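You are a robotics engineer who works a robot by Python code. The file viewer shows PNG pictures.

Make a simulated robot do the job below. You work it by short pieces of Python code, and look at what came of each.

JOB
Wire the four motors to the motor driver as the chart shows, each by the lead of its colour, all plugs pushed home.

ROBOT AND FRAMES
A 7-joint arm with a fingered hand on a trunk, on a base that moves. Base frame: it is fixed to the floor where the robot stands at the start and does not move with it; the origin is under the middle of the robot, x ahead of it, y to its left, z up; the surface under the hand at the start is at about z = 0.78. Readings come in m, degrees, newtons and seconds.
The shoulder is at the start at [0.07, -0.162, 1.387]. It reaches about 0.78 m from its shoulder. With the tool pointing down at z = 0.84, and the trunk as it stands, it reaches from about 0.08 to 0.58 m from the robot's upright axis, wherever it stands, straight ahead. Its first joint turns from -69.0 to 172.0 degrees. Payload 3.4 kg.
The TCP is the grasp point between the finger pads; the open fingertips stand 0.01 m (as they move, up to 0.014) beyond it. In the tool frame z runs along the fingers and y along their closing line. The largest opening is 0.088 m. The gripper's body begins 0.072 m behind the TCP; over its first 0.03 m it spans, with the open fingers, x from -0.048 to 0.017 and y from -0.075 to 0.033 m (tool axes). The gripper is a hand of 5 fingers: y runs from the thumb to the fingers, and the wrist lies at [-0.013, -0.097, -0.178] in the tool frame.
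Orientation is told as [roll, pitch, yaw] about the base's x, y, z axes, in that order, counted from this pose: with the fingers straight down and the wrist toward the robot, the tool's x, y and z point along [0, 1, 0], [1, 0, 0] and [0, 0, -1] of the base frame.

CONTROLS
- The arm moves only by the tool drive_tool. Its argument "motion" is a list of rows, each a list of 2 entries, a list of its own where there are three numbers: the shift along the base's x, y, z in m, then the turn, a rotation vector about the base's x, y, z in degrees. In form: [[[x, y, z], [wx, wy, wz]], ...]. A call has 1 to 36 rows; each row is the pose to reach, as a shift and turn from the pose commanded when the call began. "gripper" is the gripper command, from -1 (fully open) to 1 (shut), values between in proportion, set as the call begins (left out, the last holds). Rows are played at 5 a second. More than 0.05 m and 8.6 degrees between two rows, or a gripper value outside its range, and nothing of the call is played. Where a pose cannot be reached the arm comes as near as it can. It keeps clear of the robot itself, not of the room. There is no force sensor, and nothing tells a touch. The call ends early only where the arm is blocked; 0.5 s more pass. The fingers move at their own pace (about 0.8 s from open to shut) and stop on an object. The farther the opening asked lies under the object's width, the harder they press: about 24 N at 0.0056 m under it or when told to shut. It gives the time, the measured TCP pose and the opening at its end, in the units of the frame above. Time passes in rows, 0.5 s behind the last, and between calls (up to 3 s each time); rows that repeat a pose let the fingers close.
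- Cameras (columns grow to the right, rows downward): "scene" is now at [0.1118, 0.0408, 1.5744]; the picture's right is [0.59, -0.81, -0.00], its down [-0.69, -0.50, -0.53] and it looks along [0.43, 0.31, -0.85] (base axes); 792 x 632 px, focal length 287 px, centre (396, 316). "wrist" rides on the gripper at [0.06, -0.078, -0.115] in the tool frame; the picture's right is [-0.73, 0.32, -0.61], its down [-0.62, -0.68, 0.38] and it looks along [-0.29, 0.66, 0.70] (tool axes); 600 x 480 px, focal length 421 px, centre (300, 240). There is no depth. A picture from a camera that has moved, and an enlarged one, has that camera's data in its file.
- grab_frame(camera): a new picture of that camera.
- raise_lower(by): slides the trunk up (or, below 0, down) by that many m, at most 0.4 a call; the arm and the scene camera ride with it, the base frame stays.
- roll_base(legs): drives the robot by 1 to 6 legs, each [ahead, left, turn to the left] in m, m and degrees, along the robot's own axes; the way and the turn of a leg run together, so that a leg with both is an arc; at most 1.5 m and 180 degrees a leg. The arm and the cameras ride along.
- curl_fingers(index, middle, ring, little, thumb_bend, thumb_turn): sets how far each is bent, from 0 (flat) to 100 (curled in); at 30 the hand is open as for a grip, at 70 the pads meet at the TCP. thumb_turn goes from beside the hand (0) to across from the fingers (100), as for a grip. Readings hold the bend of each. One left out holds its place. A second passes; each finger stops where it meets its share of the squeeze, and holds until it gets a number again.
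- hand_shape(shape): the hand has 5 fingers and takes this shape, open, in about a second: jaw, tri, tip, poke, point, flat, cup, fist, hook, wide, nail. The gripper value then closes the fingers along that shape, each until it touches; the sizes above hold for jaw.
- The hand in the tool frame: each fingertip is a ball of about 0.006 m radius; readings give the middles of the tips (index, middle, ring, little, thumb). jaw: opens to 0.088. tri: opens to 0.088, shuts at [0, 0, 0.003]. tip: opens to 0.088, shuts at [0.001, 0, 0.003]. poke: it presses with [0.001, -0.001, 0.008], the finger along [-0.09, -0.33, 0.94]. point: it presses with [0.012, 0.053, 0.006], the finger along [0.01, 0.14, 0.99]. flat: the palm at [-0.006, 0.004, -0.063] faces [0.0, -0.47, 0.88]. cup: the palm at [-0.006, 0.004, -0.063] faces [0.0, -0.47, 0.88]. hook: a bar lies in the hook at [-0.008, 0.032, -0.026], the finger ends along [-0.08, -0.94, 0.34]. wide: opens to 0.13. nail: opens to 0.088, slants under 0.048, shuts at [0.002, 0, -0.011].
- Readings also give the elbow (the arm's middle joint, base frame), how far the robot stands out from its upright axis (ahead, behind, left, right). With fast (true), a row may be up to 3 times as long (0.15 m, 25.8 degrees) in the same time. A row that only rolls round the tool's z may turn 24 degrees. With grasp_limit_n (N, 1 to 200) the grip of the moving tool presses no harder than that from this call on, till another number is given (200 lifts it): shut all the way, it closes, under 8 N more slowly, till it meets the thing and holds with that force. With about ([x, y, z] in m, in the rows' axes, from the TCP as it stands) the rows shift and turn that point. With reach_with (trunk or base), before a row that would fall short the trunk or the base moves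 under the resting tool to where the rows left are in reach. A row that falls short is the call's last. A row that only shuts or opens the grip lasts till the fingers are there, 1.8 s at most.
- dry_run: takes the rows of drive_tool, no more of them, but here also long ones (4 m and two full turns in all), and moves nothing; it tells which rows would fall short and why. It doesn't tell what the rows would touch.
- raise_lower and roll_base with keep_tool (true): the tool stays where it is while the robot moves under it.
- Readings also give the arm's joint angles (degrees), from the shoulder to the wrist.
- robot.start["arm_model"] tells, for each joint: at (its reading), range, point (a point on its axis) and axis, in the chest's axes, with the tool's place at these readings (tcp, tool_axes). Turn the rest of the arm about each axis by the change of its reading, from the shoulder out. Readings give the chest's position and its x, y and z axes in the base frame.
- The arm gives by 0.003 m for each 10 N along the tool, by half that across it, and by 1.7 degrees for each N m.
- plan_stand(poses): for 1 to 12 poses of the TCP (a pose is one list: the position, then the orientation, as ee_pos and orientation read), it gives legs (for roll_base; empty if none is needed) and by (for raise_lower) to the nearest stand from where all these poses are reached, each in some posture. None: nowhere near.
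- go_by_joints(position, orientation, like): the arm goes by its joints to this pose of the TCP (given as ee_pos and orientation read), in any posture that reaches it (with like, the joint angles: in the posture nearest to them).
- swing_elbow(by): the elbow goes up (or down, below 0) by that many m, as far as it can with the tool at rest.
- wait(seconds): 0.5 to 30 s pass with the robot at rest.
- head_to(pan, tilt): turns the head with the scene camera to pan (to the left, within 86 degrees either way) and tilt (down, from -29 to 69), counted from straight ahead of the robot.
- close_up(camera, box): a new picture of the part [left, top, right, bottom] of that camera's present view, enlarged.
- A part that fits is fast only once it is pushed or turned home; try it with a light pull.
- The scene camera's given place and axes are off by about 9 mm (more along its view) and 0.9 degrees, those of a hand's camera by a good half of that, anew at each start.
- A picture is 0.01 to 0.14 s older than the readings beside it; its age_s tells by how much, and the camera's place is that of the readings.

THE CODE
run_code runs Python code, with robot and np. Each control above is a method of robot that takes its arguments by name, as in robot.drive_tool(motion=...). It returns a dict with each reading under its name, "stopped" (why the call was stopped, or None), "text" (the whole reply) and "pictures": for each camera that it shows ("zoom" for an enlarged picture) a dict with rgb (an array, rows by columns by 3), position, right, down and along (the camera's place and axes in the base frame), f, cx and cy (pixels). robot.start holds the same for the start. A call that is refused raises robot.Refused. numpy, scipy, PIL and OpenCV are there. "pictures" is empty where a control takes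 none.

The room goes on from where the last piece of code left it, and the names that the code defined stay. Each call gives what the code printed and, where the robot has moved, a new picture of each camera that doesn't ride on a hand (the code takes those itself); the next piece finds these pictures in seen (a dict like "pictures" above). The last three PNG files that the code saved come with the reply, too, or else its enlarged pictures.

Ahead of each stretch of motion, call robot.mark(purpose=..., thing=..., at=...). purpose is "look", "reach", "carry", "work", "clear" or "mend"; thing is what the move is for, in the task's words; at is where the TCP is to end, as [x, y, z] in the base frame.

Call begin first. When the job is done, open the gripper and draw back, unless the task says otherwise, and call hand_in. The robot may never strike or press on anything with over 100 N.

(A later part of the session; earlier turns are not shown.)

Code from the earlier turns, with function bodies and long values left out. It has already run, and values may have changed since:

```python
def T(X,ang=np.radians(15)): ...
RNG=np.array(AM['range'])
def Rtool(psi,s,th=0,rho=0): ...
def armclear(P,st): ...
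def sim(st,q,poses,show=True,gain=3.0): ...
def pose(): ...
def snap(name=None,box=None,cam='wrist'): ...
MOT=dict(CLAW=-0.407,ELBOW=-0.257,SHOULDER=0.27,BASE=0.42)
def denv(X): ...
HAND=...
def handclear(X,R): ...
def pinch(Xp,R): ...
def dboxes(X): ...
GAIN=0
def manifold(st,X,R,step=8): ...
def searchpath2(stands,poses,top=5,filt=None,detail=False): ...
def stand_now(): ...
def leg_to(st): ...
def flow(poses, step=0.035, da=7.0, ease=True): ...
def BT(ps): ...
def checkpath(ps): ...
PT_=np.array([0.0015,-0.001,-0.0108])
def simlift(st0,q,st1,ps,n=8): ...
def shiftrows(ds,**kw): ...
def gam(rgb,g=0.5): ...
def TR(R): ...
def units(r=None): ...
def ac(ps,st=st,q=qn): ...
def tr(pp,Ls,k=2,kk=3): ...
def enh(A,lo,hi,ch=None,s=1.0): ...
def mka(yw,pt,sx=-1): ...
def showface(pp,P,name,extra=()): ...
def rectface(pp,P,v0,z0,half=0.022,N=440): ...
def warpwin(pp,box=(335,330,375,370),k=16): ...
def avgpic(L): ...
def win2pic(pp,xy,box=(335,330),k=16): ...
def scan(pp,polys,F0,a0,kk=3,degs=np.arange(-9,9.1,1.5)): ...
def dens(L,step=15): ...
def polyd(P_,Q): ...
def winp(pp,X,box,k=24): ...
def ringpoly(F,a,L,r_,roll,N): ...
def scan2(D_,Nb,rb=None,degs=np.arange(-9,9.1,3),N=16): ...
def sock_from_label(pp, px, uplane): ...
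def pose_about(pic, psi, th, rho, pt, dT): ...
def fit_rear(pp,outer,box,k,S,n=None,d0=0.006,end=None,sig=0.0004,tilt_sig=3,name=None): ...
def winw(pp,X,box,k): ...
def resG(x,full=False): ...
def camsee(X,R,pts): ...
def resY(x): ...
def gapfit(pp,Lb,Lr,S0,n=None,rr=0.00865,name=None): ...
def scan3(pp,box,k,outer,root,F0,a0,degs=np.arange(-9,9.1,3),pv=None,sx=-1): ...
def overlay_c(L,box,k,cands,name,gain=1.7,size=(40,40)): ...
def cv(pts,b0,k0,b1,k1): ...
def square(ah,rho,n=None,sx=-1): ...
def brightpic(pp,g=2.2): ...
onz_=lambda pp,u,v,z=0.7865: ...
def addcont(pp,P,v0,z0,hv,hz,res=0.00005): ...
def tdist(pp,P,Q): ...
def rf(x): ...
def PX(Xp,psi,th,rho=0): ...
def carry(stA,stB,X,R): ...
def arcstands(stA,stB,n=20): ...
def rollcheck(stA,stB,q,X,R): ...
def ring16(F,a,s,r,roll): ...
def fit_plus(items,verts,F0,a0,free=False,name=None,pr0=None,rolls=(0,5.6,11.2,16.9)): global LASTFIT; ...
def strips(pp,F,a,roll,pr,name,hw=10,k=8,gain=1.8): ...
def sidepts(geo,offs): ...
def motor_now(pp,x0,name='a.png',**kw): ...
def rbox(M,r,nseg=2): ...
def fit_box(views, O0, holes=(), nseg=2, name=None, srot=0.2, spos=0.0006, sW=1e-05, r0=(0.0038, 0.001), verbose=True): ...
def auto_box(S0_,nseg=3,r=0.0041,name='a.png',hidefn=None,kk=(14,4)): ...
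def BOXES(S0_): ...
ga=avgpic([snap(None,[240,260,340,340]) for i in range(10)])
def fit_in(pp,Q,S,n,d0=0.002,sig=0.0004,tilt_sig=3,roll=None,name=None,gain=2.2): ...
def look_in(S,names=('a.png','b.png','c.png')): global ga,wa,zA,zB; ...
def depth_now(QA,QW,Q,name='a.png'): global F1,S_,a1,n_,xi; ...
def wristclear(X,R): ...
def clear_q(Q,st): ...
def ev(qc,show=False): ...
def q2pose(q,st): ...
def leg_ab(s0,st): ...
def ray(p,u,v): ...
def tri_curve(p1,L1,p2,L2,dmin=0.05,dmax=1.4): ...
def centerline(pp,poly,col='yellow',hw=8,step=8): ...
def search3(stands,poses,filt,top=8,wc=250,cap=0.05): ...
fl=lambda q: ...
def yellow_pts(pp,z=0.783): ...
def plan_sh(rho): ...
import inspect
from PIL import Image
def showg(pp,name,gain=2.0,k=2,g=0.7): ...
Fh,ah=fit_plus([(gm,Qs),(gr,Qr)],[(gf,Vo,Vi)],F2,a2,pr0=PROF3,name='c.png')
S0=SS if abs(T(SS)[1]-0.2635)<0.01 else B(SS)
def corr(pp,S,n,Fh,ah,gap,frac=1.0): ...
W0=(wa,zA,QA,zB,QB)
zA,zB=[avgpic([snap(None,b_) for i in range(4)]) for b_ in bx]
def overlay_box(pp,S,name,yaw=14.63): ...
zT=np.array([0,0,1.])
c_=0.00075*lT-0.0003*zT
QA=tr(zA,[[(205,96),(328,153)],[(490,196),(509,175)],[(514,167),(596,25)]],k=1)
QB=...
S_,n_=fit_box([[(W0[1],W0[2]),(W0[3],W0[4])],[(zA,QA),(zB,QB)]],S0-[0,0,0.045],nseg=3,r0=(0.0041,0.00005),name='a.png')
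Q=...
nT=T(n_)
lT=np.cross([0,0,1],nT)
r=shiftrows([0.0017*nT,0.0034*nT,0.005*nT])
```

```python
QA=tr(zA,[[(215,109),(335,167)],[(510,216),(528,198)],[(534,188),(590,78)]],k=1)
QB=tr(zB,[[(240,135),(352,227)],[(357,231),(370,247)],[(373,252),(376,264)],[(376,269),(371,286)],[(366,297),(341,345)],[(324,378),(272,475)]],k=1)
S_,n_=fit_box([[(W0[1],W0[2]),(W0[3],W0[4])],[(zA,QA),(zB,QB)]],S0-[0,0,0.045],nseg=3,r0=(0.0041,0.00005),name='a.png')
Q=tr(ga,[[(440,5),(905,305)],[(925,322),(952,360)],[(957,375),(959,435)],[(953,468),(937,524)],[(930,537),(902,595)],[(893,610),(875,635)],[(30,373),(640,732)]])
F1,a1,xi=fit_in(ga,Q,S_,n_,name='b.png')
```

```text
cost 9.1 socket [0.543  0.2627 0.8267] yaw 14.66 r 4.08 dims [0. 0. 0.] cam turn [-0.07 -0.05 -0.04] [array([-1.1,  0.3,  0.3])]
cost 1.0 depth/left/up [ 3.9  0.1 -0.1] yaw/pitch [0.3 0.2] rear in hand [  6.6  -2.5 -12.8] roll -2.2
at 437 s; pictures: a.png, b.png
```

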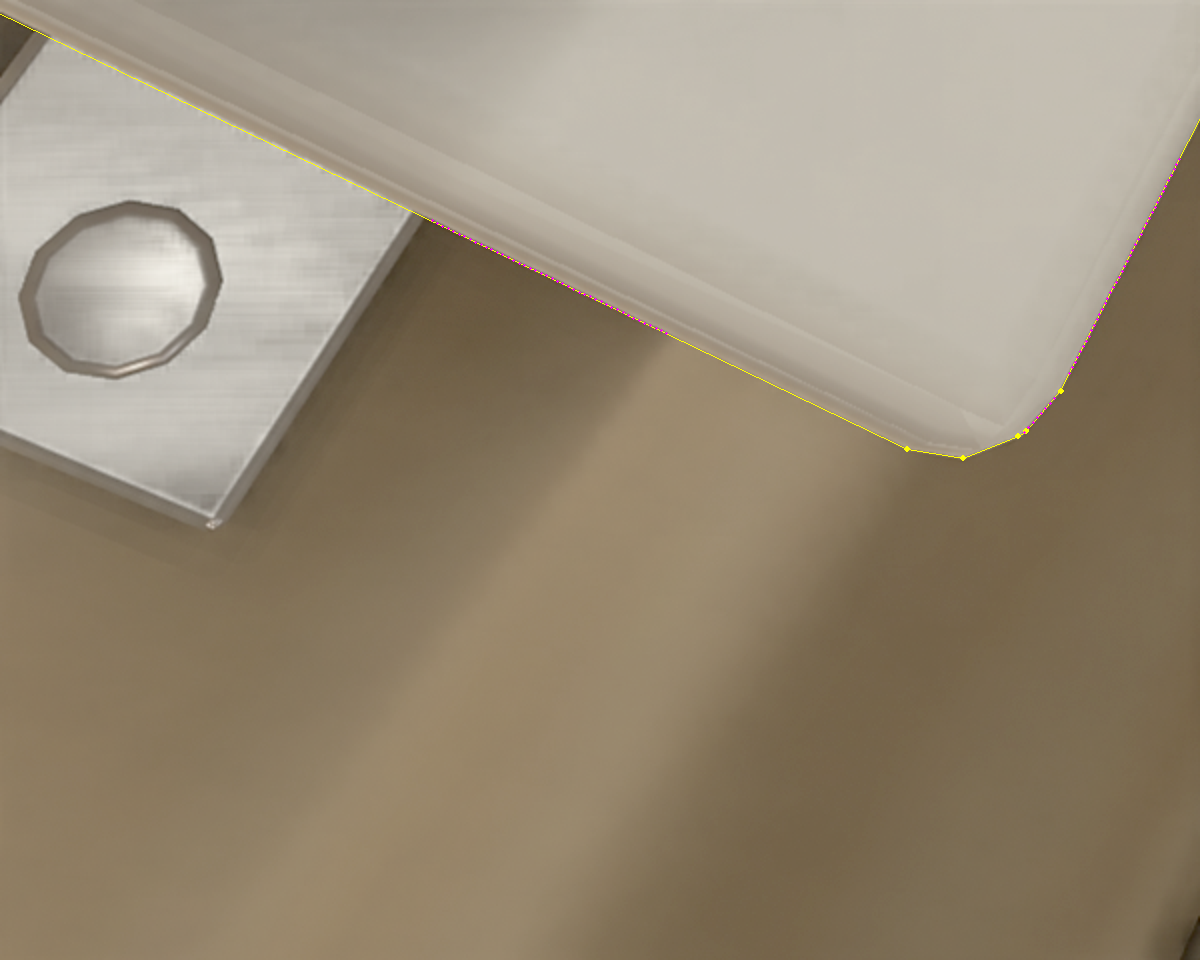

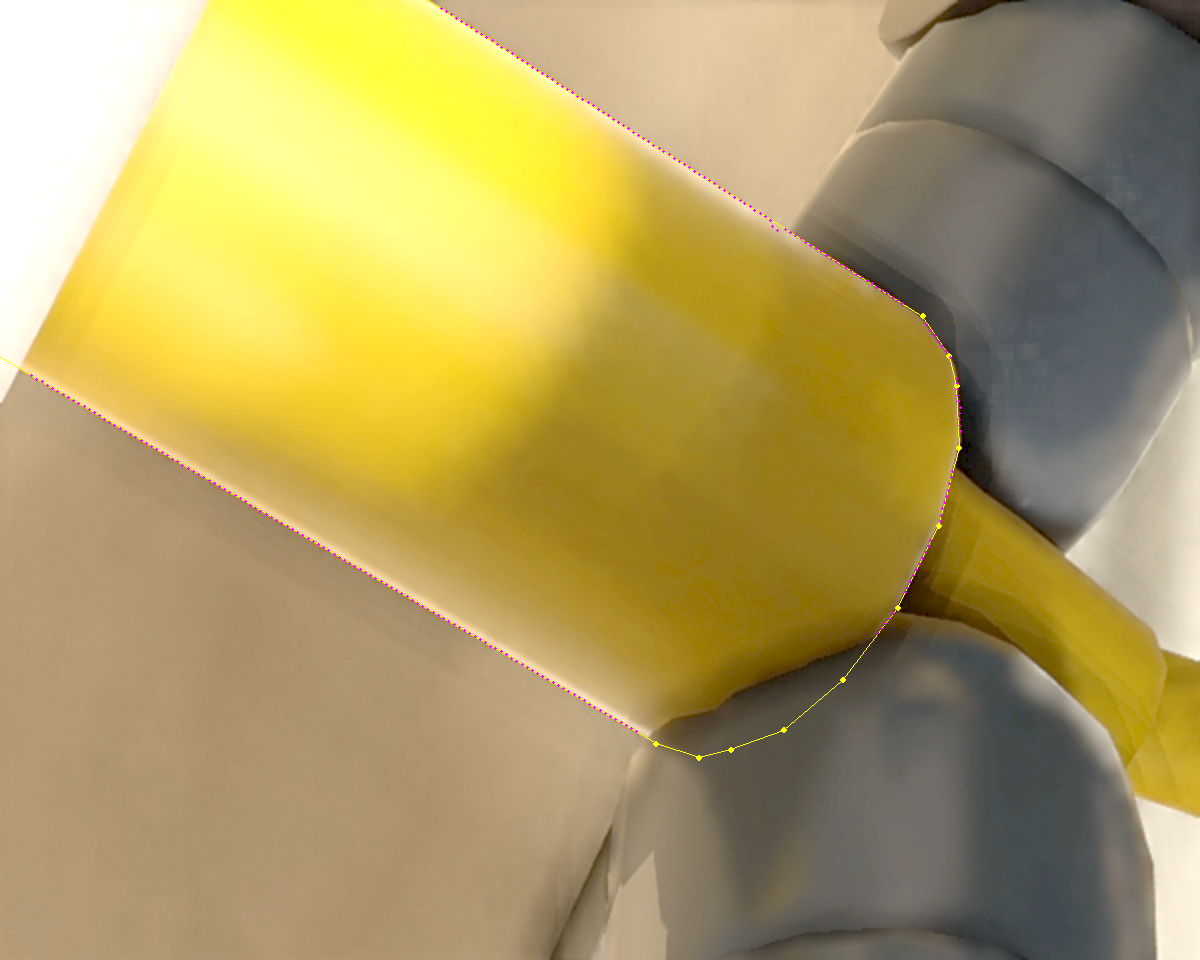

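```python
r=shiftrows([0.002*nT,0.004*nT,0.006*nT,0.008*nT])
print(units(r))
look_in(S_)
```

```text
t 438.2 stopped None tcp(T) [0.512  0.2636 0.8133] ori [0.3, 18.2, -81.8] w 0.0033 q [20.8, 2.3, 114.1, 78.0, -9.9, -56.2, -33.5]
   elbow(T) [0.6385 0.5064 1.1189] base [0.3214, 0.8598, -1.3] chest z 1.4098 bend [75.0, 99.0, 100.0, 100.0, 50.0, 100.0]
[-2.1 -0.2 -0.6]
tips [[3.6, 7.2, -10.5], [-0.2, -8.1, -12.1]]
at 438 s; pictures: scene, b.png, a.png, c.png
```

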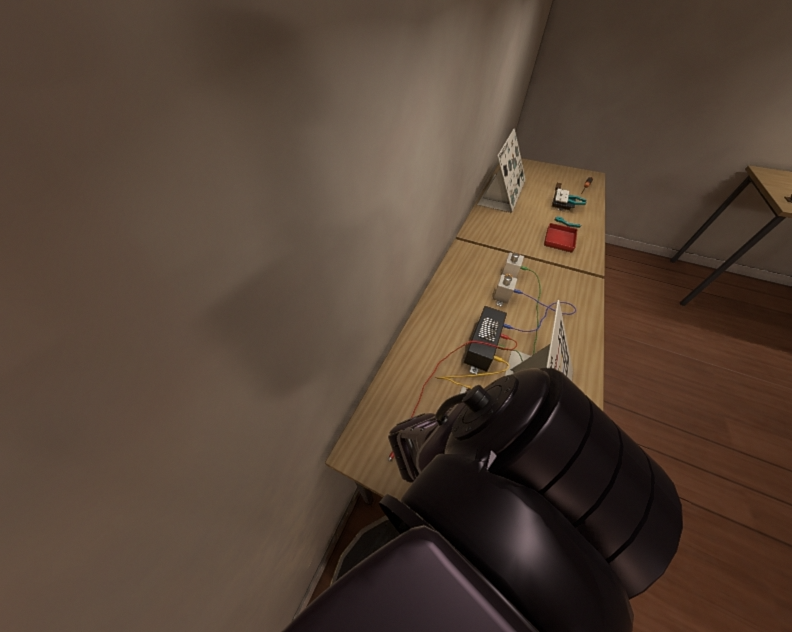

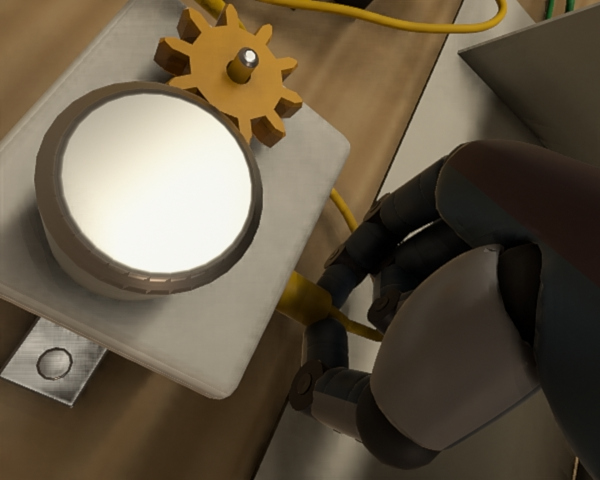

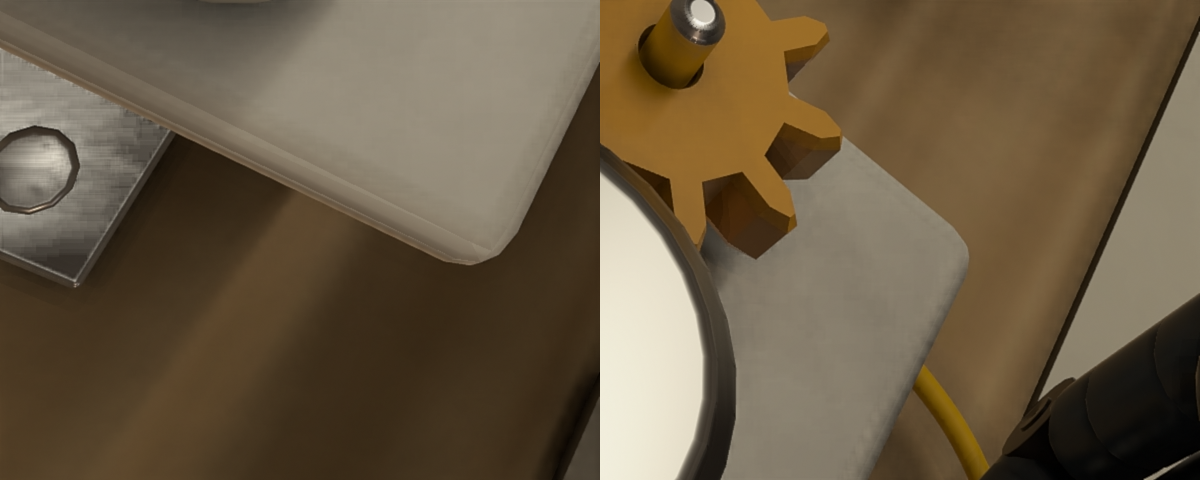

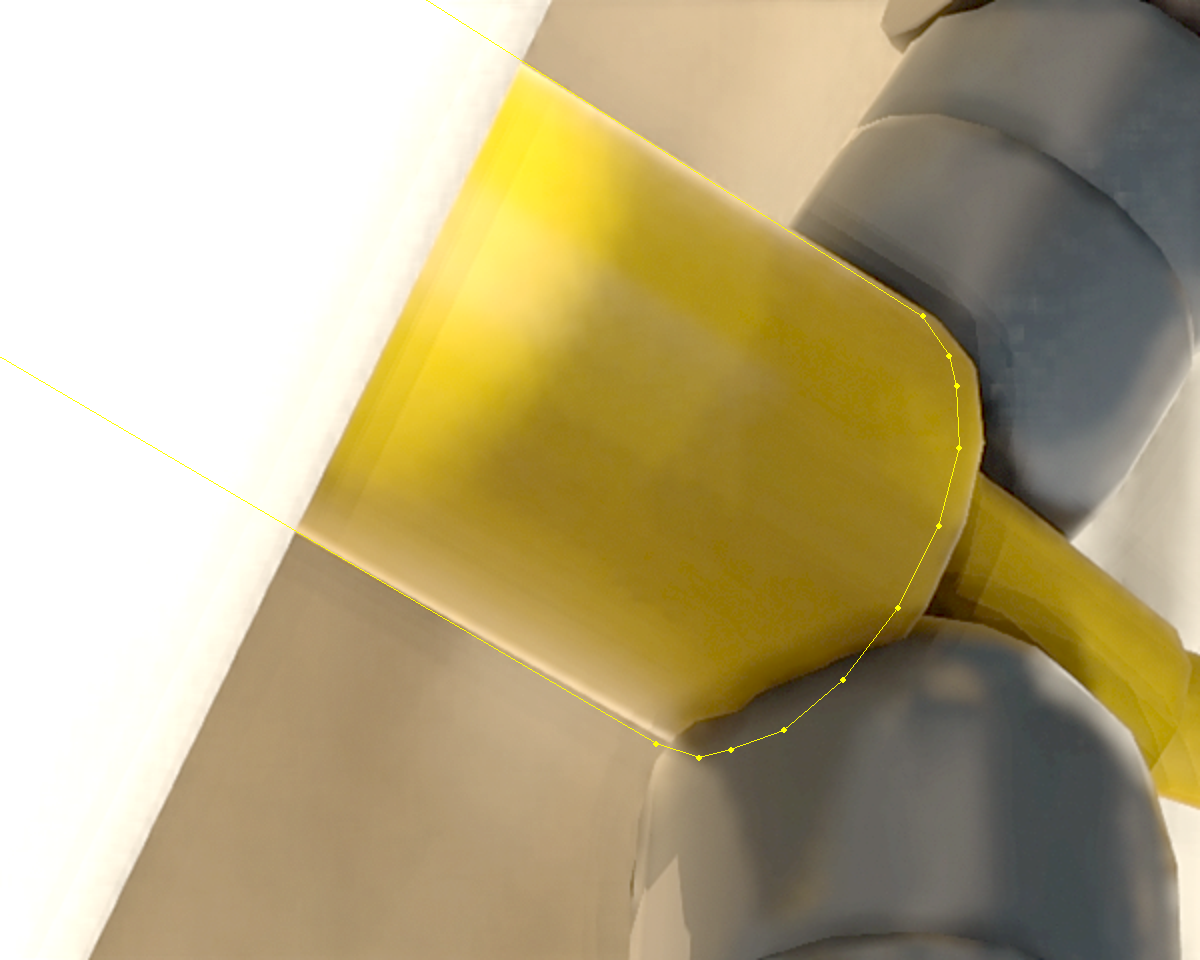

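```python
QA=tr(zA,[[(180,135),(295,191)],[(500,254),(517,234)],[(523,224),(592,85)]],k=1)
QB=tr(zB,[[(248,140),(346,221)],[(351,226),(363,240)],[(366,245),(369,256)],[(369,261),(365,276)],[(359,289),(323,361)],[(310,392),(268,474)]],k=1)
S_,n_=fit_box([[(W0[1],W0[2]),(W0[3],W0[4])],[(zA,QA),(zB,QB)]],S0-[0,0,0.045],nseg=3,r0=(0.0041,0.00005),name='a.png')
Q=tr(ga,[[(530,64),(930,313)],[(948,328),(973,362)],[(979,380),(984,440)],[(978,472),(964,528)],[(957,541),(930,598)],[(921,613),(908,634)],[(305,533),(660,738)]])
F1,a1,xi=fit_in(ga,Q,S_,n_,d0=0.008,name='b.png')
```

```text
cost 8.8 socket [0.5431 0.2623 0.8262] yaw 14.65 r 4.08 dims [0. 0. 0.] cam turn [-0.07 -0.04 -0.03] [array([-1. , -0.1, -0.2])]
cost 1.5 depth/left/up [ 9.1  0.1 -0.1] yaw/pitch [ 1.2 -0.1] rear in hand [  5.8  -2.2 -12.8] roll -0.8
at 438 s; pictures: a.png, b.png
```

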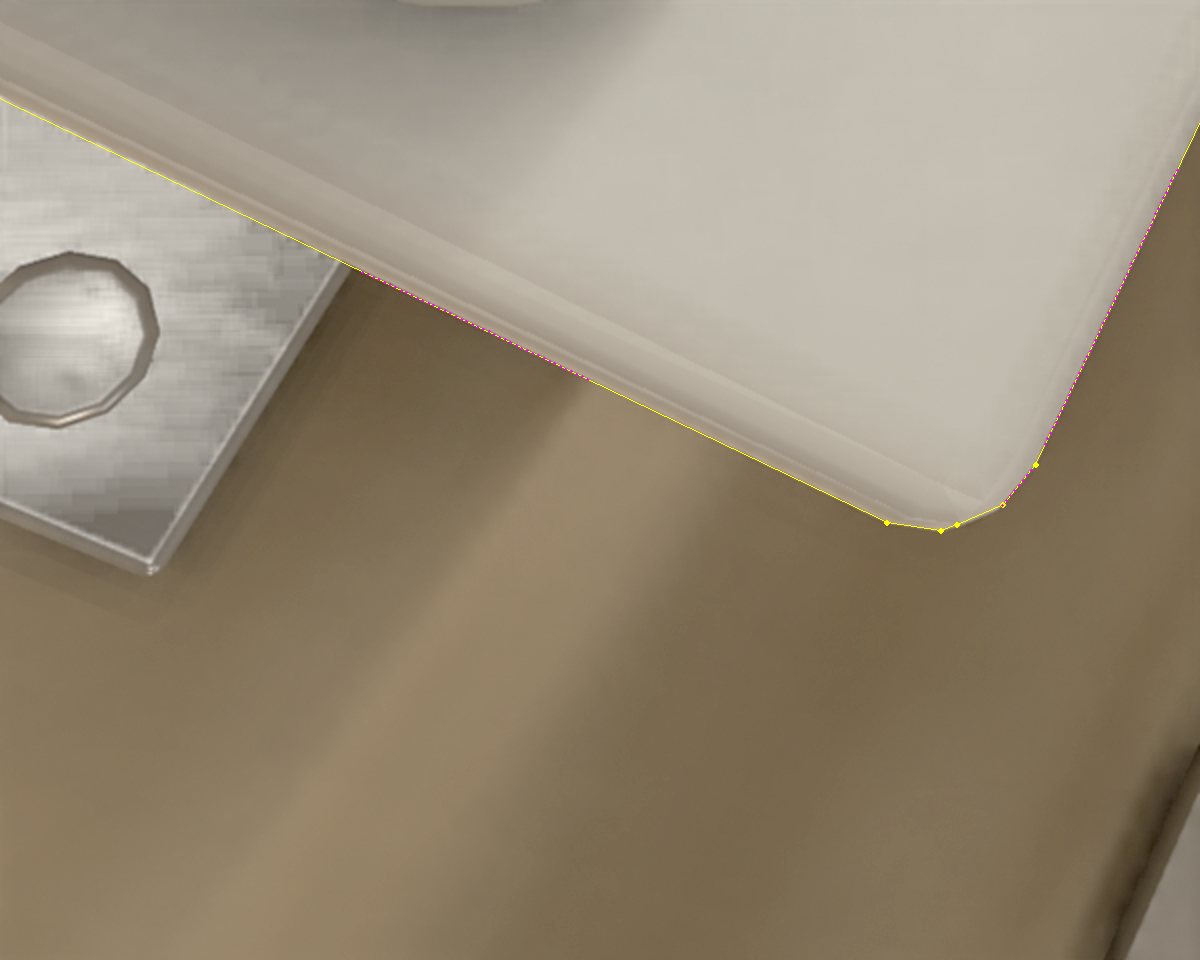

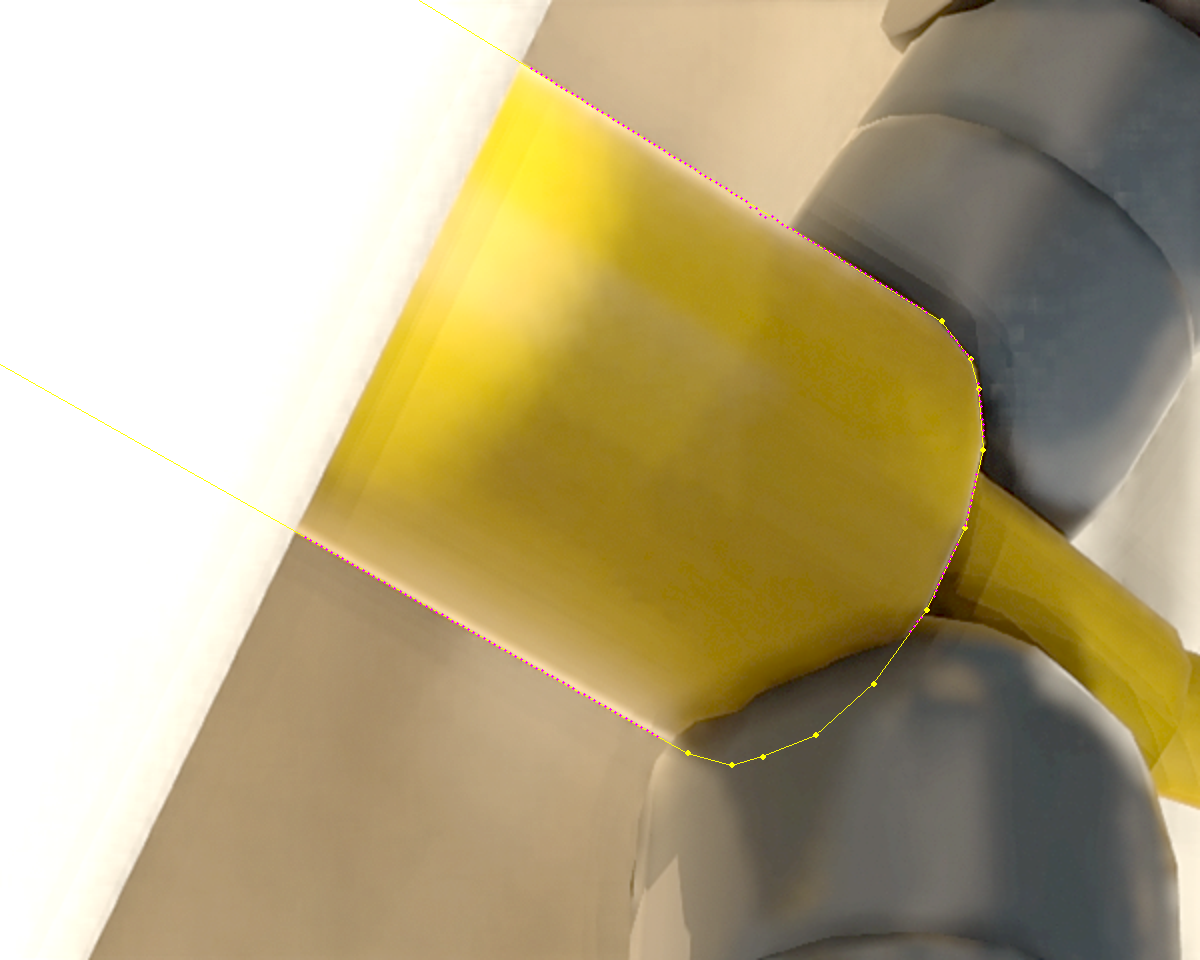

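```python
r=shiftrows([0.0017*nT+0.0003*lT,0.0034*nT+0.0005*lT])
print(units(r))
look_in(S_)
```

```text
t 438.9 stopped None tcp(T) [0.5124 0.2666 0.8149] ori [0.3, 18.1, -81.9] w 0.0034 q [21.0, 2.1, 114.0, 78.3, -10.2, -56.1, -33.3]
   elbow(T) [0.6387 0.5063 1.1185] base [0.3214, 0.8598, -1.3] chest z 1.409 bend [75.0, 99.0, 100.0, 100.0, 50.0, 100.0]
[-3.9 -0.1 -0.5]
tips [[3.6, 7.2, -10.5], [-1.5, -8.6, -12.9]]
at 439 s; pictures: scene, b.png, a.png, c.png
```

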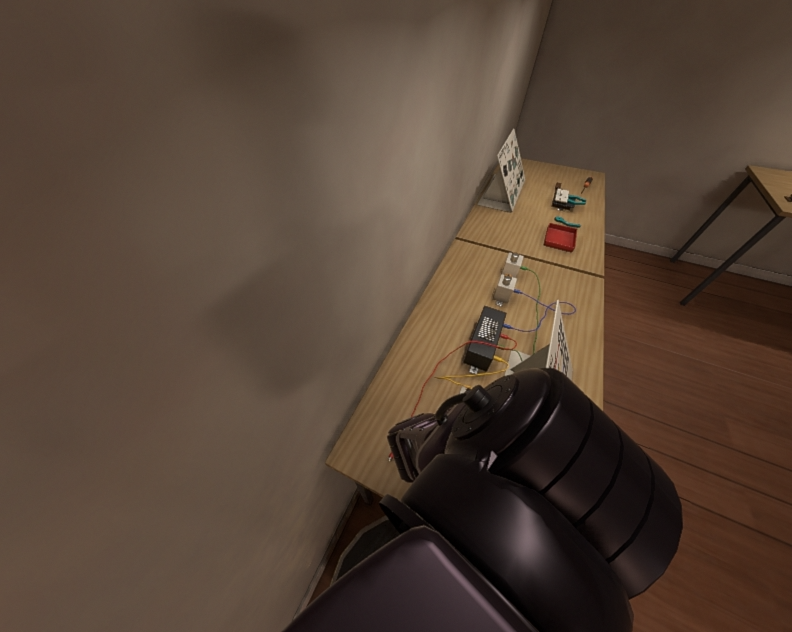

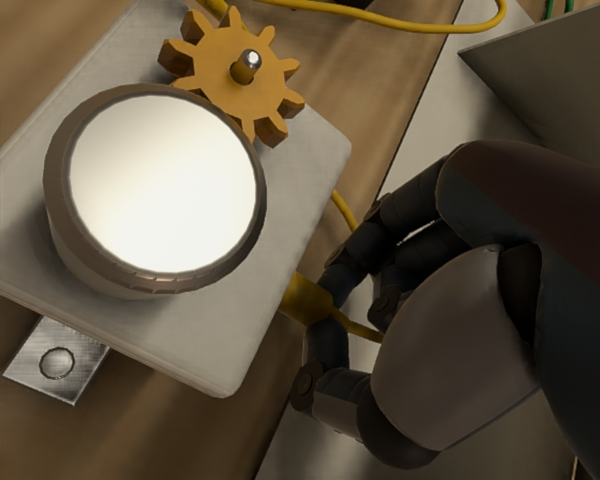

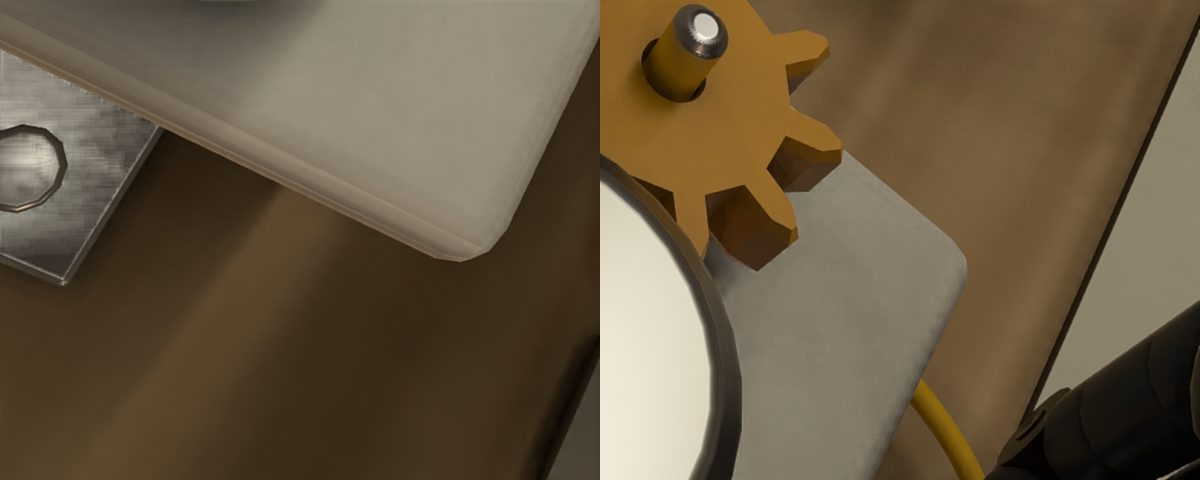

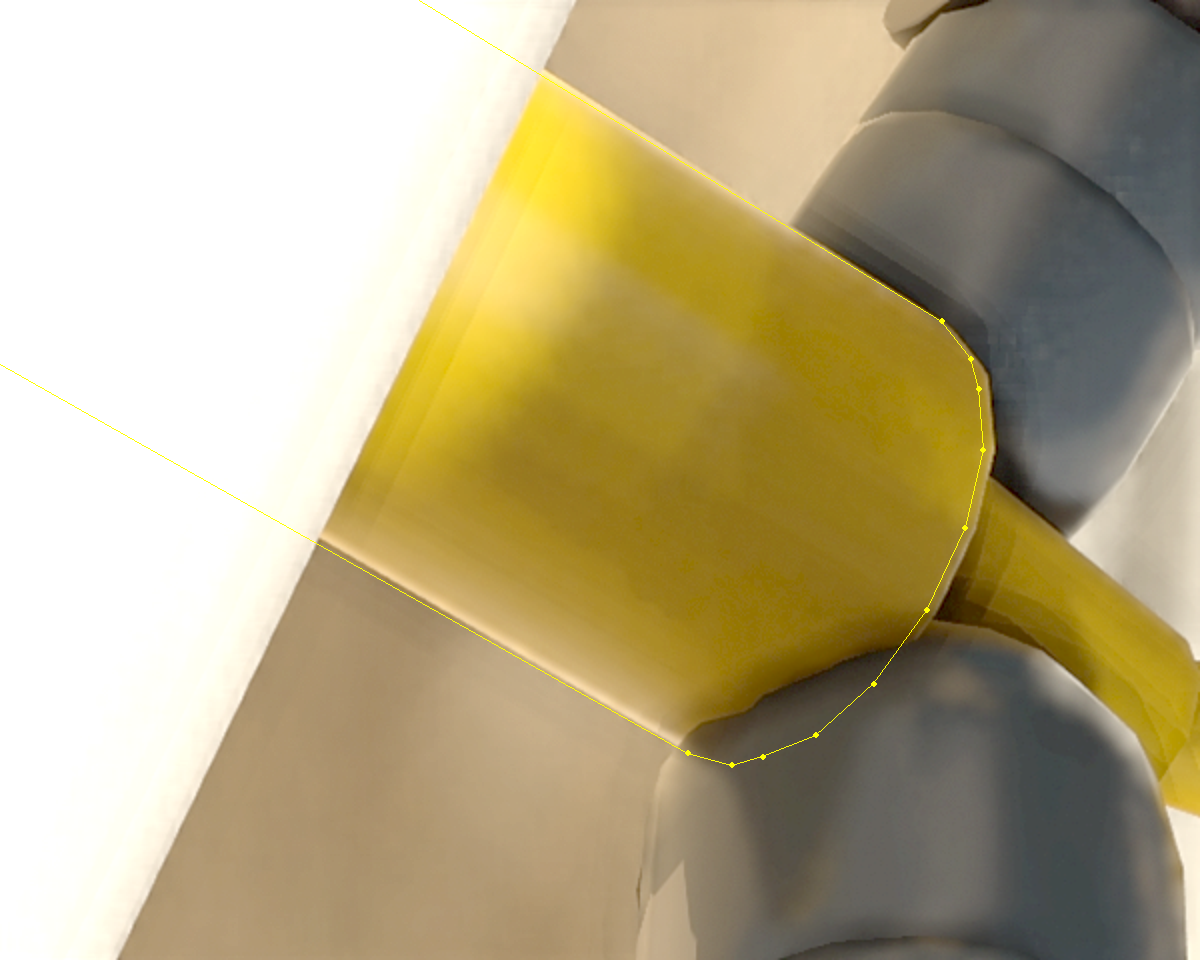

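```python
QA=tr(zA,[[(168,130),(280,184)],[(491,250),(508,231)],[(514,220),(592,62)]],k=1)
QB=tr(zB,[[(248,153),(345,232)],[(349,236),(361,250)],[(364,255),(367,267)],[(367,272),(363,287)],[(357,300),(322,372)],[(309,402),(273,474)]],k=1)
S_,n_=fit_box([[(W0[1],W0[2]),(W0[3],W0[4])],[(zA,QA),(zB,QB)]],S0-[0,0,0.045],nseg=3,r0=(0.0041,0.00005))
Q=tr(ga,[[(552,73),(940,317)],[(958,334),(984,368)],[(990,386),(995,446)],[(989,478),(975,534)],[(968,547),(941,604)],[(932,619),(921,636)],[(328,541),(672,744)]])
F1,a1,xi=fit_in(ga,Q,S_,n_,d0=0.008)
SSf=S_.copy()
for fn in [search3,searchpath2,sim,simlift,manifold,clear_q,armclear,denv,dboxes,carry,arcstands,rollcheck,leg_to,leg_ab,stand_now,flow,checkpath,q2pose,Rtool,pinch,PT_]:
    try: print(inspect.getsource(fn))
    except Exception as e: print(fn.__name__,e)
```

```text
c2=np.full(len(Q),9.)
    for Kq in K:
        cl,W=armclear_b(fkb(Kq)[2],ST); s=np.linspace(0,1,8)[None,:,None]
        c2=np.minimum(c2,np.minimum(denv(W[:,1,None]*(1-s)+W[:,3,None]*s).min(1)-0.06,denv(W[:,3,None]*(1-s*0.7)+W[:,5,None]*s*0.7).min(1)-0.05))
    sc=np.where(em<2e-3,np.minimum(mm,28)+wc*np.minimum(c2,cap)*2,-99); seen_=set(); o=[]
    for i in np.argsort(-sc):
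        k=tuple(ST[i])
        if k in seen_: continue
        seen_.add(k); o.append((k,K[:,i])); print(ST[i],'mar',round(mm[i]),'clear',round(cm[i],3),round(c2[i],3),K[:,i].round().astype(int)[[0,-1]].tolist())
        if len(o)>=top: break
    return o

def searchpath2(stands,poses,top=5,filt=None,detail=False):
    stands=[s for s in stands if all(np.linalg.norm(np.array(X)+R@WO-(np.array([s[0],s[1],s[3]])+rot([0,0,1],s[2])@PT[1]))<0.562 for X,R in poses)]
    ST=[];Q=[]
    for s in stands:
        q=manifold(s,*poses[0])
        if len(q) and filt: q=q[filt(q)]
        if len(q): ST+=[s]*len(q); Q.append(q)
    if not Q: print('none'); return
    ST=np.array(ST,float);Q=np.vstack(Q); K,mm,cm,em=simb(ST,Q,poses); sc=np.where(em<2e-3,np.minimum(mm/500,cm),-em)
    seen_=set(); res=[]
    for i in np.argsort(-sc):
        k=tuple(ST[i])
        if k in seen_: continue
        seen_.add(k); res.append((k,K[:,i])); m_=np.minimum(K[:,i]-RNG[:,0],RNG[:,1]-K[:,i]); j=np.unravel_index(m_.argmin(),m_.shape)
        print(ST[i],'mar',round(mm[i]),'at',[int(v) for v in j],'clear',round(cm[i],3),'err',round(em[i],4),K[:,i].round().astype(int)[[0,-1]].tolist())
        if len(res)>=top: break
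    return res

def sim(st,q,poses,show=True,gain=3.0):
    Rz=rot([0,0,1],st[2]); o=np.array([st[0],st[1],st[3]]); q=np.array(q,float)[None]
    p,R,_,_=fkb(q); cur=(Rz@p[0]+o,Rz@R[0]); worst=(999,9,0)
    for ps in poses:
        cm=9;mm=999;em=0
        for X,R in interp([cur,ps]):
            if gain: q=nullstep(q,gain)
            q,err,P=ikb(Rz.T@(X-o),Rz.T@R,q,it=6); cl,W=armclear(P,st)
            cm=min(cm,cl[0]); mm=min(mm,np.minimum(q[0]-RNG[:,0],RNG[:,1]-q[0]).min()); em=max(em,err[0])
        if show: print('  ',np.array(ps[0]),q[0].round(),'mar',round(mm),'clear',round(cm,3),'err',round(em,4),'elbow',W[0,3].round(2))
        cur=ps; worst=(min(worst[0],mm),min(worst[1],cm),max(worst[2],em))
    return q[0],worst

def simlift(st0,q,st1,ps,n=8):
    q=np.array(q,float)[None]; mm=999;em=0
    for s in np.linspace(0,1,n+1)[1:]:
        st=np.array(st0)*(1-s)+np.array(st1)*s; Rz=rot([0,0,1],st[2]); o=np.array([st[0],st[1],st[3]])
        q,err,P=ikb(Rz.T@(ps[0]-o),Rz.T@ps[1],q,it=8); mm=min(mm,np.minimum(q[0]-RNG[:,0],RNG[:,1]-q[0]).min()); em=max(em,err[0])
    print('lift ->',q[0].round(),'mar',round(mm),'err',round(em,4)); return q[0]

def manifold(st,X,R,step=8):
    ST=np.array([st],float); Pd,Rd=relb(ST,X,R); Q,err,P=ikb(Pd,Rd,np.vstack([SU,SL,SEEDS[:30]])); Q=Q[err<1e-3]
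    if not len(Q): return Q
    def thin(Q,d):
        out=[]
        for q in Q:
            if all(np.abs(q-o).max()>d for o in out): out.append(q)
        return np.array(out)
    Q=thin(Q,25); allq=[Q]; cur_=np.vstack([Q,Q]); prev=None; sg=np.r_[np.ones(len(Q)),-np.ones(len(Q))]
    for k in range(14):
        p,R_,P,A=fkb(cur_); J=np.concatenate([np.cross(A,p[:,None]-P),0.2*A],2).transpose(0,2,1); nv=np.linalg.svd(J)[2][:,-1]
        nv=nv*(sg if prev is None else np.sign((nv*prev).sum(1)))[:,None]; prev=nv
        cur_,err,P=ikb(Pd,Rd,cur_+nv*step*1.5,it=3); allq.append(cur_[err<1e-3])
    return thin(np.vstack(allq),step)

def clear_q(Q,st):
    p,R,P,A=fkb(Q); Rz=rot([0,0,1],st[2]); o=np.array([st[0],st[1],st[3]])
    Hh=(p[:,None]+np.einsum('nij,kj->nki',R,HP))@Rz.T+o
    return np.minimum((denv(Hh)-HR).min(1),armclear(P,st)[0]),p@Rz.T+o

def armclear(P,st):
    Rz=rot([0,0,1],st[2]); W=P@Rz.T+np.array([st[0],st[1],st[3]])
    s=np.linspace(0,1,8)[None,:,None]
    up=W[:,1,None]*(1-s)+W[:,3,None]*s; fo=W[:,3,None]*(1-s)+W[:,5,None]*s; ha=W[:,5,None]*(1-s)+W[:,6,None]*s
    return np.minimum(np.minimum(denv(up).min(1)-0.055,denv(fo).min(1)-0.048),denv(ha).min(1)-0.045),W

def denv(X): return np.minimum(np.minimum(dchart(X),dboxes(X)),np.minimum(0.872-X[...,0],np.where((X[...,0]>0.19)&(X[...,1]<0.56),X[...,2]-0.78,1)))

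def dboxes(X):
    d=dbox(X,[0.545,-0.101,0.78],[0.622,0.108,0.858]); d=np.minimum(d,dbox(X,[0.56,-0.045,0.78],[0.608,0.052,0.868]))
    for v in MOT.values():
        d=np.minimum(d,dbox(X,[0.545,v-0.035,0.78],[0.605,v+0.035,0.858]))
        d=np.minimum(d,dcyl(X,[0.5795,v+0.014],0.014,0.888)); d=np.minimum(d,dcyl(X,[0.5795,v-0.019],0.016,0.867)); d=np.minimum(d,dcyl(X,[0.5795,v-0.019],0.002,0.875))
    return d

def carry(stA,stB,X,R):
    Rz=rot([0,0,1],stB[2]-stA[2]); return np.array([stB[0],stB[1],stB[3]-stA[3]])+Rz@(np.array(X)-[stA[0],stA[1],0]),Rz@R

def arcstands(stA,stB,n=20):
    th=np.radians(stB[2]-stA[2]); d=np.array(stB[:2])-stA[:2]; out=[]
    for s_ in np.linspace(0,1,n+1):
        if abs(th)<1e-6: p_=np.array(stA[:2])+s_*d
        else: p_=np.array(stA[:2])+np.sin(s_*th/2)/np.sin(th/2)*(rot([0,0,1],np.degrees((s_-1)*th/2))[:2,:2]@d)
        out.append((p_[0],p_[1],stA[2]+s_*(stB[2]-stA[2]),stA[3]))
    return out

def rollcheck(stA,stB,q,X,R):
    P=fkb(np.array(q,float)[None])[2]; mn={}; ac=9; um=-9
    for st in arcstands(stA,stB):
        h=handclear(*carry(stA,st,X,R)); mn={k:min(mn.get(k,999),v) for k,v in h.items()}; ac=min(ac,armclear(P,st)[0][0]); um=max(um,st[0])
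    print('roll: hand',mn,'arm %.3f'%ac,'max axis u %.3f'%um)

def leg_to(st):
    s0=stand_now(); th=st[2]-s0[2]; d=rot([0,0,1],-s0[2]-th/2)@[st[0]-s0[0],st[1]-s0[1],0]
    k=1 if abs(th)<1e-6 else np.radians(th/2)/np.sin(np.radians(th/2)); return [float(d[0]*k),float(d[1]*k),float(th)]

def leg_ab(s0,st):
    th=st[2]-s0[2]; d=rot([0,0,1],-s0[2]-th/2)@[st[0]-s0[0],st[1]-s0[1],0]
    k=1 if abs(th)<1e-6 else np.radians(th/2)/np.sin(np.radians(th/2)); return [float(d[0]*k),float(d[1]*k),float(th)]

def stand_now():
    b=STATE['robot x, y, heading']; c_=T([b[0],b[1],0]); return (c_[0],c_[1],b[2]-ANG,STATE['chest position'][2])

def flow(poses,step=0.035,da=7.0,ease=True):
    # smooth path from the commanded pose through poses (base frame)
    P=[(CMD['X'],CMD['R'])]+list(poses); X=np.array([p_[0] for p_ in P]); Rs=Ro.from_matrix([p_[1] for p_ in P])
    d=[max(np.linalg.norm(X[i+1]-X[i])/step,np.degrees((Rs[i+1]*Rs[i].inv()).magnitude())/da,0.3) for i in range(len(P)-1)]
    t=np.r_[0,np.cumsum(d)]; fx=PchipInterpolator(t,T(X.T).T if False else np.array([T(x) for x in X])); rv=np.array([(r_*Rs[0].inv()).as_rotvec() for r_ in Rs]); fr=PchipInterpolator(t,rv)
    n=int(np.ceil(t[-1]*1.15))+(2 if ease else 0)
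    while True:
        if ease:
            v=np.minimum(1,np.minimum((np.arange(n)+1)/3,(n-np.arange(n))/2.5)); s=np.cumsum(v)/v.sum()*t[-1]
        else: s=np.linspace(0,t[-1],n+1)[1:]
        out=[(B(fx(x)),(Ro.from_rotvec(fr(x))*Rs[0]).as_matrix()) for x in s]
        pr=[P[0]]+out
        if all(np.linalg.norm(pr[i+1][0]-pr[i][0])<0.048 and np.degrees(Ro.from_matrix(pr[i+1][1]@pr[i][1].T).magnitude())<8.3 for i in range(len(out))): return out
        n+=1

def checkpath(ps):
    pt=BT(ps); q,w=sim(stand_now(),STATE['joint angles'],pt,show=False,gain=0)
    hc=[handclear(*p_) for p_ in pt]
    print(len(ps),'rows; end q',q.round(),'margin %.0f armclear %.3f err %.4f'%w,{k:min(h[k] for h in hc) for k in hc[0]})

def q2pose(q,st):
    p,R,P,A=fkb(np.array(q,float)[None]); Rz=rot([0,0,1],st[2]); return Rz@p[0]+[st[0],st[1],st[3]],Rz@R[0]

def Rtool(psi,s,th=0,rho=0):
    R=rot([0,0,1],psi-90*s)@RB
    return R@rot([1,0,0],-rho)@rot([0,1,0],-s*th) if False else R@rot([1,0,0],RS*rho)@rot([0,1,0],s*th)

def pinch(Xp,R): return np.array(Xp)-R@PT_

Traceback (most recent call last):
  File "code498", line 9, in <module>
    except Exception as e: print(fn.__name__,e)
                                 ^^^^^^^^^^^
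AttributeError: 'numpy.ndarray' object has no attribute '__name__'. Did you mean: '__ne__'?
at 439 s; pictures: none, as the robot has not moved
```

```python
print((xi[:3]*1e3).round(1),np.degrees(xi[3:5]).round(1))
print(PT_,RNG,MOT)
sp=snap(None,[370,300,590,476],'scene'); Image.fromarray(np.array(gam(sp['rgb'],0.7))).resize((1188,948),Image.BICUBIC).save('a.png'); print(sp['rgb'].shape)
```

```text
[ 9.2  0.  -0.1] [ 0.5 -0.3]
[ 0.0015 -0.001  -0.0108] [[ -66.  170.]
 [ -23.  147.]
 [-147.  147.]
 [   2.  144.]
 [-164.  164.]
 [ -81.   81.]
 [-172.  172.]] {'CLAW': -0.407, 'ELBOW': -0.257, 'SHOULDER': 0.27, 'BASE': 0.42}
(632, 792, 3)
at 439 s; pictures: a.png
```

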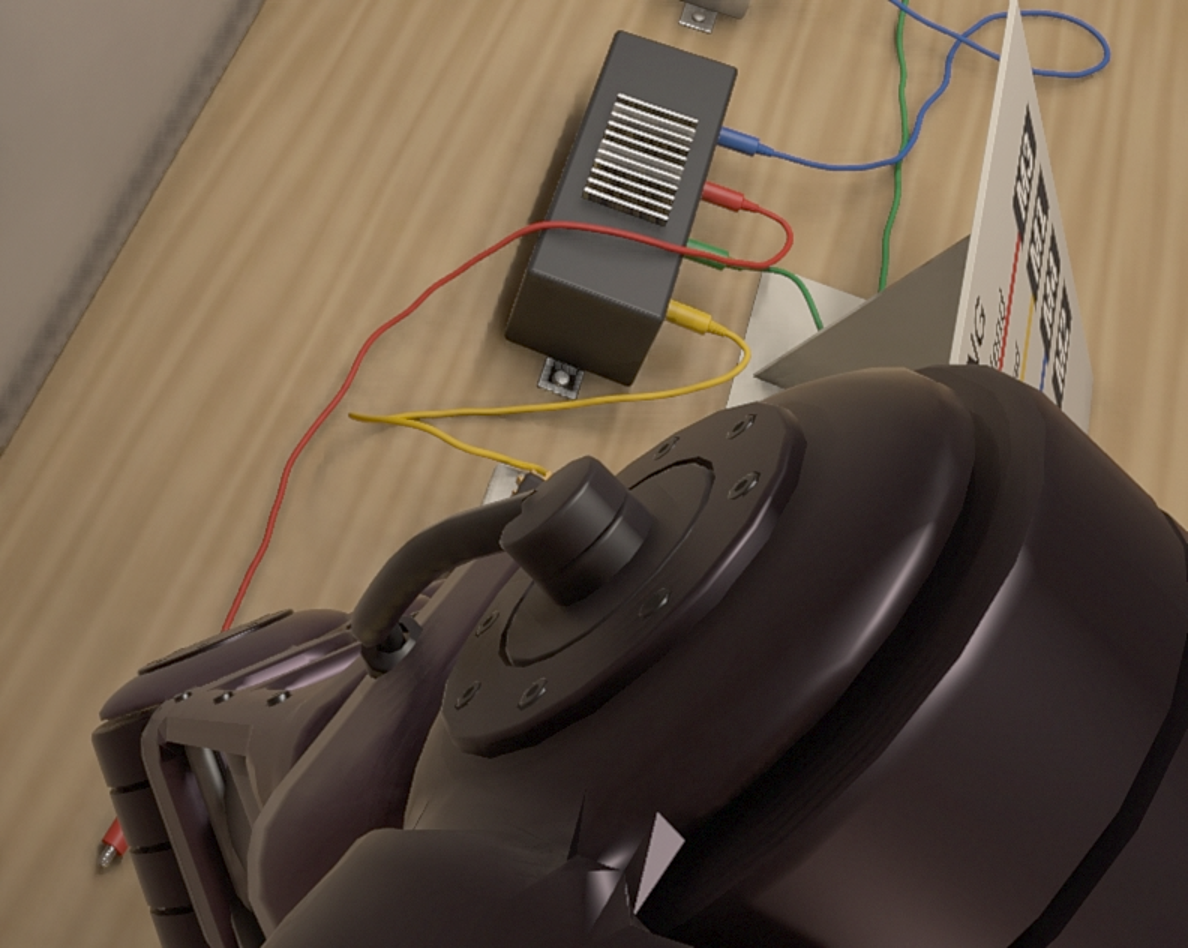

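```python
print(HAND)
Xn,Rn=BT([pose()])[0]; Pn=Xn+Rn@PT_; print(Pn,handclear(Xn,Rn))
for d,th in [((-0.005,0,0),0.3),((-0.005,0,0.02),-2),((-0.004,0.0,0.04),-4),((0,0.02,0.06),-6),((0.01,0.04,0.08),-7),((0.04,0.07,0.10),-7),((0.09,0.10,0.12),-4)]:
    ps=PX(Pn+d,-6.8,th,-18); print(d,th,handclear(*ps))
tipr=onz_(sp,103/1.5,866/1.5,0.785); print(T(tipr) if False else tipr)
```

```text
{'cam': [(array([ 0.051 , -0.0926, -0.1251]), 0.003), (array([ 0.051 , -0.0753, -0.1085]), 0.003), (array([ 0.051 , -0.0857, -0.1323]), 0.003), (array([ 0.051 , -0.0683, -0.1157]), 0.003), (array([ 0.051 , -0.0787, -0.1395]), 0.003), (array([ 0.051 , -0.0614, -0.1229]), 0.003), (array([ 0.061 , -0.0926, -0.1251]), 0.003), (array([ 0.061 , -0.0753, -0.1085]), 0.003), (array([ 0.061 , -0.0857, -0.1323]), 0.003), (array([ 0.061 , -0.0683, -0.1157]), 0.003), (array([ 0.061 , -0.0787, -0.1395]), 0.003), (array([ 0.061 , -0.0614, -0.1229]), 0.003), (array([ 0.071 , -0.0926, -0.1251]), 0.003), (array([ 0.071 , -0.0753, -0.1085]), 0.003), (array([ 0.071 , -0.0857, -0.1323]), 0.003), (array([ 0.071 , -0.0683, -0.1157]), 0.003), (array([ 0.071 , -0.0787, -0.1395]), 0.003), (array([ 0.071 , -0.0614, -0.1229]), 0.003)], 'bar': [(array([ 0.0467, -0.0787, -0.1185]), 0.008), (array([ 0.031 , -0.0814, -0.1277]), 0.008)], 'little': [([-0.034, 0.011, -0.034], 0.0065), ([-0.037, 0.02, -0.05], 0.008), ([-0.033, -0.003, -0.043], 0.006), ([-0.024, 0.006, -0.029], 0.007)], 'palm': [([-0.035, 0.012, -0.07], 0.014), ([-0.033, -0.02, -0.09], 0.015), ([0.005, 0.025, -0.06], 0.012), ([-0.02, 0.028, -0.062], 0.012), ([0.002, -0.035, -0.06], 0.018), ([-0.013, -0.055, -0.12], 0.04), ([-0.013, -0.075, -0.15], 0.042)], 'fing': [([0.004, 0.034, -0.028], 0.008), ([0.001, -0.036, -0.02], 0.009), ([0.003, 0.02, -0.018], 0.008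)]}
[0.5135 0.264  0.8255] {'cam': 51, 'bar': 57, 'little': 51, 'palm': 20, 'fing': 19}
(-0.005, 0, 0) 0.3 {'cam': 51, 'bar': 57, 'little': 54, 'palm': 24, 'fing': 24}
(-0.005, 0, 0.02) -2 {'cam': 68, 'bar': 75, 'little': 56, 'palm': 34, 'fing': 25}
(-0.004, 0.0, 0.04) -4 {'cam': 86, 'bar': 93, 'little': 59, 'palm': 42, 'fing': 29}
(0, 0.02, 0.06) -6 {'cam': 106, 'bar': 113, 'little': 51, 'palm': 42, 'fing': 34}
(0.01, 0.04, 0.08) -7 {'cam': 130, 'bar': 128, 'little': 50, 'palm': 46, 'fing': 38}
(0.04, 0.07, 0.1) -7 {'cam': 156, 'bar': 150, 'little': 68, 'palm': 64, 'fing': 37}
(0.09, 0.1, 0.12) -4 {'cam': 182, 'bar': 187, 'little': 86, 'palm': 90, 'fing': 63}
[0.7149 0.488  0.785 ]
at 439 s; pictures: none, as the robot has not moved
```

```python
print(GAIN)
import time
Pr=np.array([0.7045,0.445,0.7868])
def redpath(rho_p=0,rho_i=-10,psi0=85):
    return [PX(Pr+[0,0,0.06],psi0,0,rho_p),PX(Pr,psi0,0,rho_p),PX(Pr+[0,0,0.05],psi0,0,rho_p),PX([0.67,0.40,0.91],psi0-20,0,rho_p*0.7+rho_i*0.3),PX([0.59,0.35,0.92],35,0,rho_i),PX([0.52,0.37,0.88],5,0,rho_i),PX([0.49,0.412,0.826],-3,0,rho_i),PX([0.515,0.412,0.826],-3,0,rho_i)]
for rho_i in (0,-10,-18):
    print(rho_i,[min(handclear(*p_).values()) for p_ in redpath(0,rho_i)], handclear(*redpath(0,rho_i)[-2]))
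t0=time.time()
stands=[(u,v,h,z) for u in (0.42,0.48,0.54) for v in (0.745,0.80,0.86) for h in (-16,-30,-45,-60) for z in (1.32,1.36,1.41)]
stands=[s for s in stands if np.hypot(s[0]-0.24,s[1]-0.49)>0.29]
res=search3(stands,redpath(0,-10),lambda q:(np.abs(q[:,4])<120)&(q[:,5]<0),top=12)
print(time.time()-t0)
```

```text
0
0 [48, 6, 41, 48, 49, 29, 37, 15] {'cam': 49, 'bar': 62, 'little': 51, 'palm': 37, 'fing': 40}
-10 [48, 6, 41, 50, 46, 27, 31, 18] {'cam': 49, 'bar': 62, 'little': 45, 'palm': 31, 'fing': 37}
-18 [48, 6, 41, 51, 44, 26, 25, 20] {'cam': 52, 'bar': 64, 'little': 40, 'palm': 25, 'fing': 35}
[  0.54   0.86 -16.     1.41] mar 14 clear 0.014 0.043 [[-17, 8, 39, 81, 53, -55, -68], [-11, -9, 74, 85, 8, -47, 1]]
[  0.54   0.86 -30.     1.41] mar 32 clear -0.002 0.013 [[5, 53, -54, 79, 39, -9, 11], [-31, 26, 8, 87, 1, -47, 71]]
[  0.54   0.86 -45.     1.41] mar 10 clear 0.014 0.048 [[2, 2, 16, 74, 37, -59, -71], [-1, -13, 51, 85, -7, -48, -2]]
[  0.42   0.86 -16.     1.41] mar 9 clear 0.014 0.068 [[18, -8, 70, 72, 18, -66, -88], [26, -14, 104, 85, -11, -42, -26]]
[  0.48   0.86 -16.     1.41] mar 8 clear 0.014 0.054 [[-2, 0, 49, 78, 38, -62, -74], [5, -13, 85, 87, -2, -48, -9]]
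[  0.48   0.86 -30.     1.41] mar 8 clear 0.014 0.069 [[45, -14, 112, 74, -10, -71, -127], [49, -5, 138, 86, -1, -40, -83]]
[  0.42   0.86 -30.     1.36] mar 5 clear 0.014 0.065 [[59, -18, 121, 80, -22, -67, -128], [63, -10, 141, 96, -5, -38, -85]]
[  0.42   0.8  -16.     1.41] mar 4 clear 0.014 0.071 [[40, -18, 109, 82, 1, -70, -117], [46, -10, 140, 93, 5, -40, -72]]
[  0.54   0.8  -30.     1.41] mar 27 clear -0.002 0.003 [[-10, 45, -36, 89, 26, -19, 11], [-35, 13, 14, 94, -7, -48, 65]]
[  0.42   0.86 -16.     1.36] mar 3 clear 0.014 0.073 [[50, -10, 114, 86, -11, -77, -119], [55, 0, 140, 99, -7, -45, -74]]
[  0.54   0.86 -30.     1.36] mar 25 clear -0.005 0.007 [[-5, 57, -39, 93, 42, -19, 7], [-37, 30, 10, 100, 5, -55, 73]]
[  0.54   0.8  -16.     1.41] mar 3 clear 0.014 0.063 [[-11, -11, 55, 91, 40, -65, -80], [0, -20, 93, 93, 11, -47, -21]]
26.255069971084595
at 439 s; pictures: none, as the robot has not moved
```

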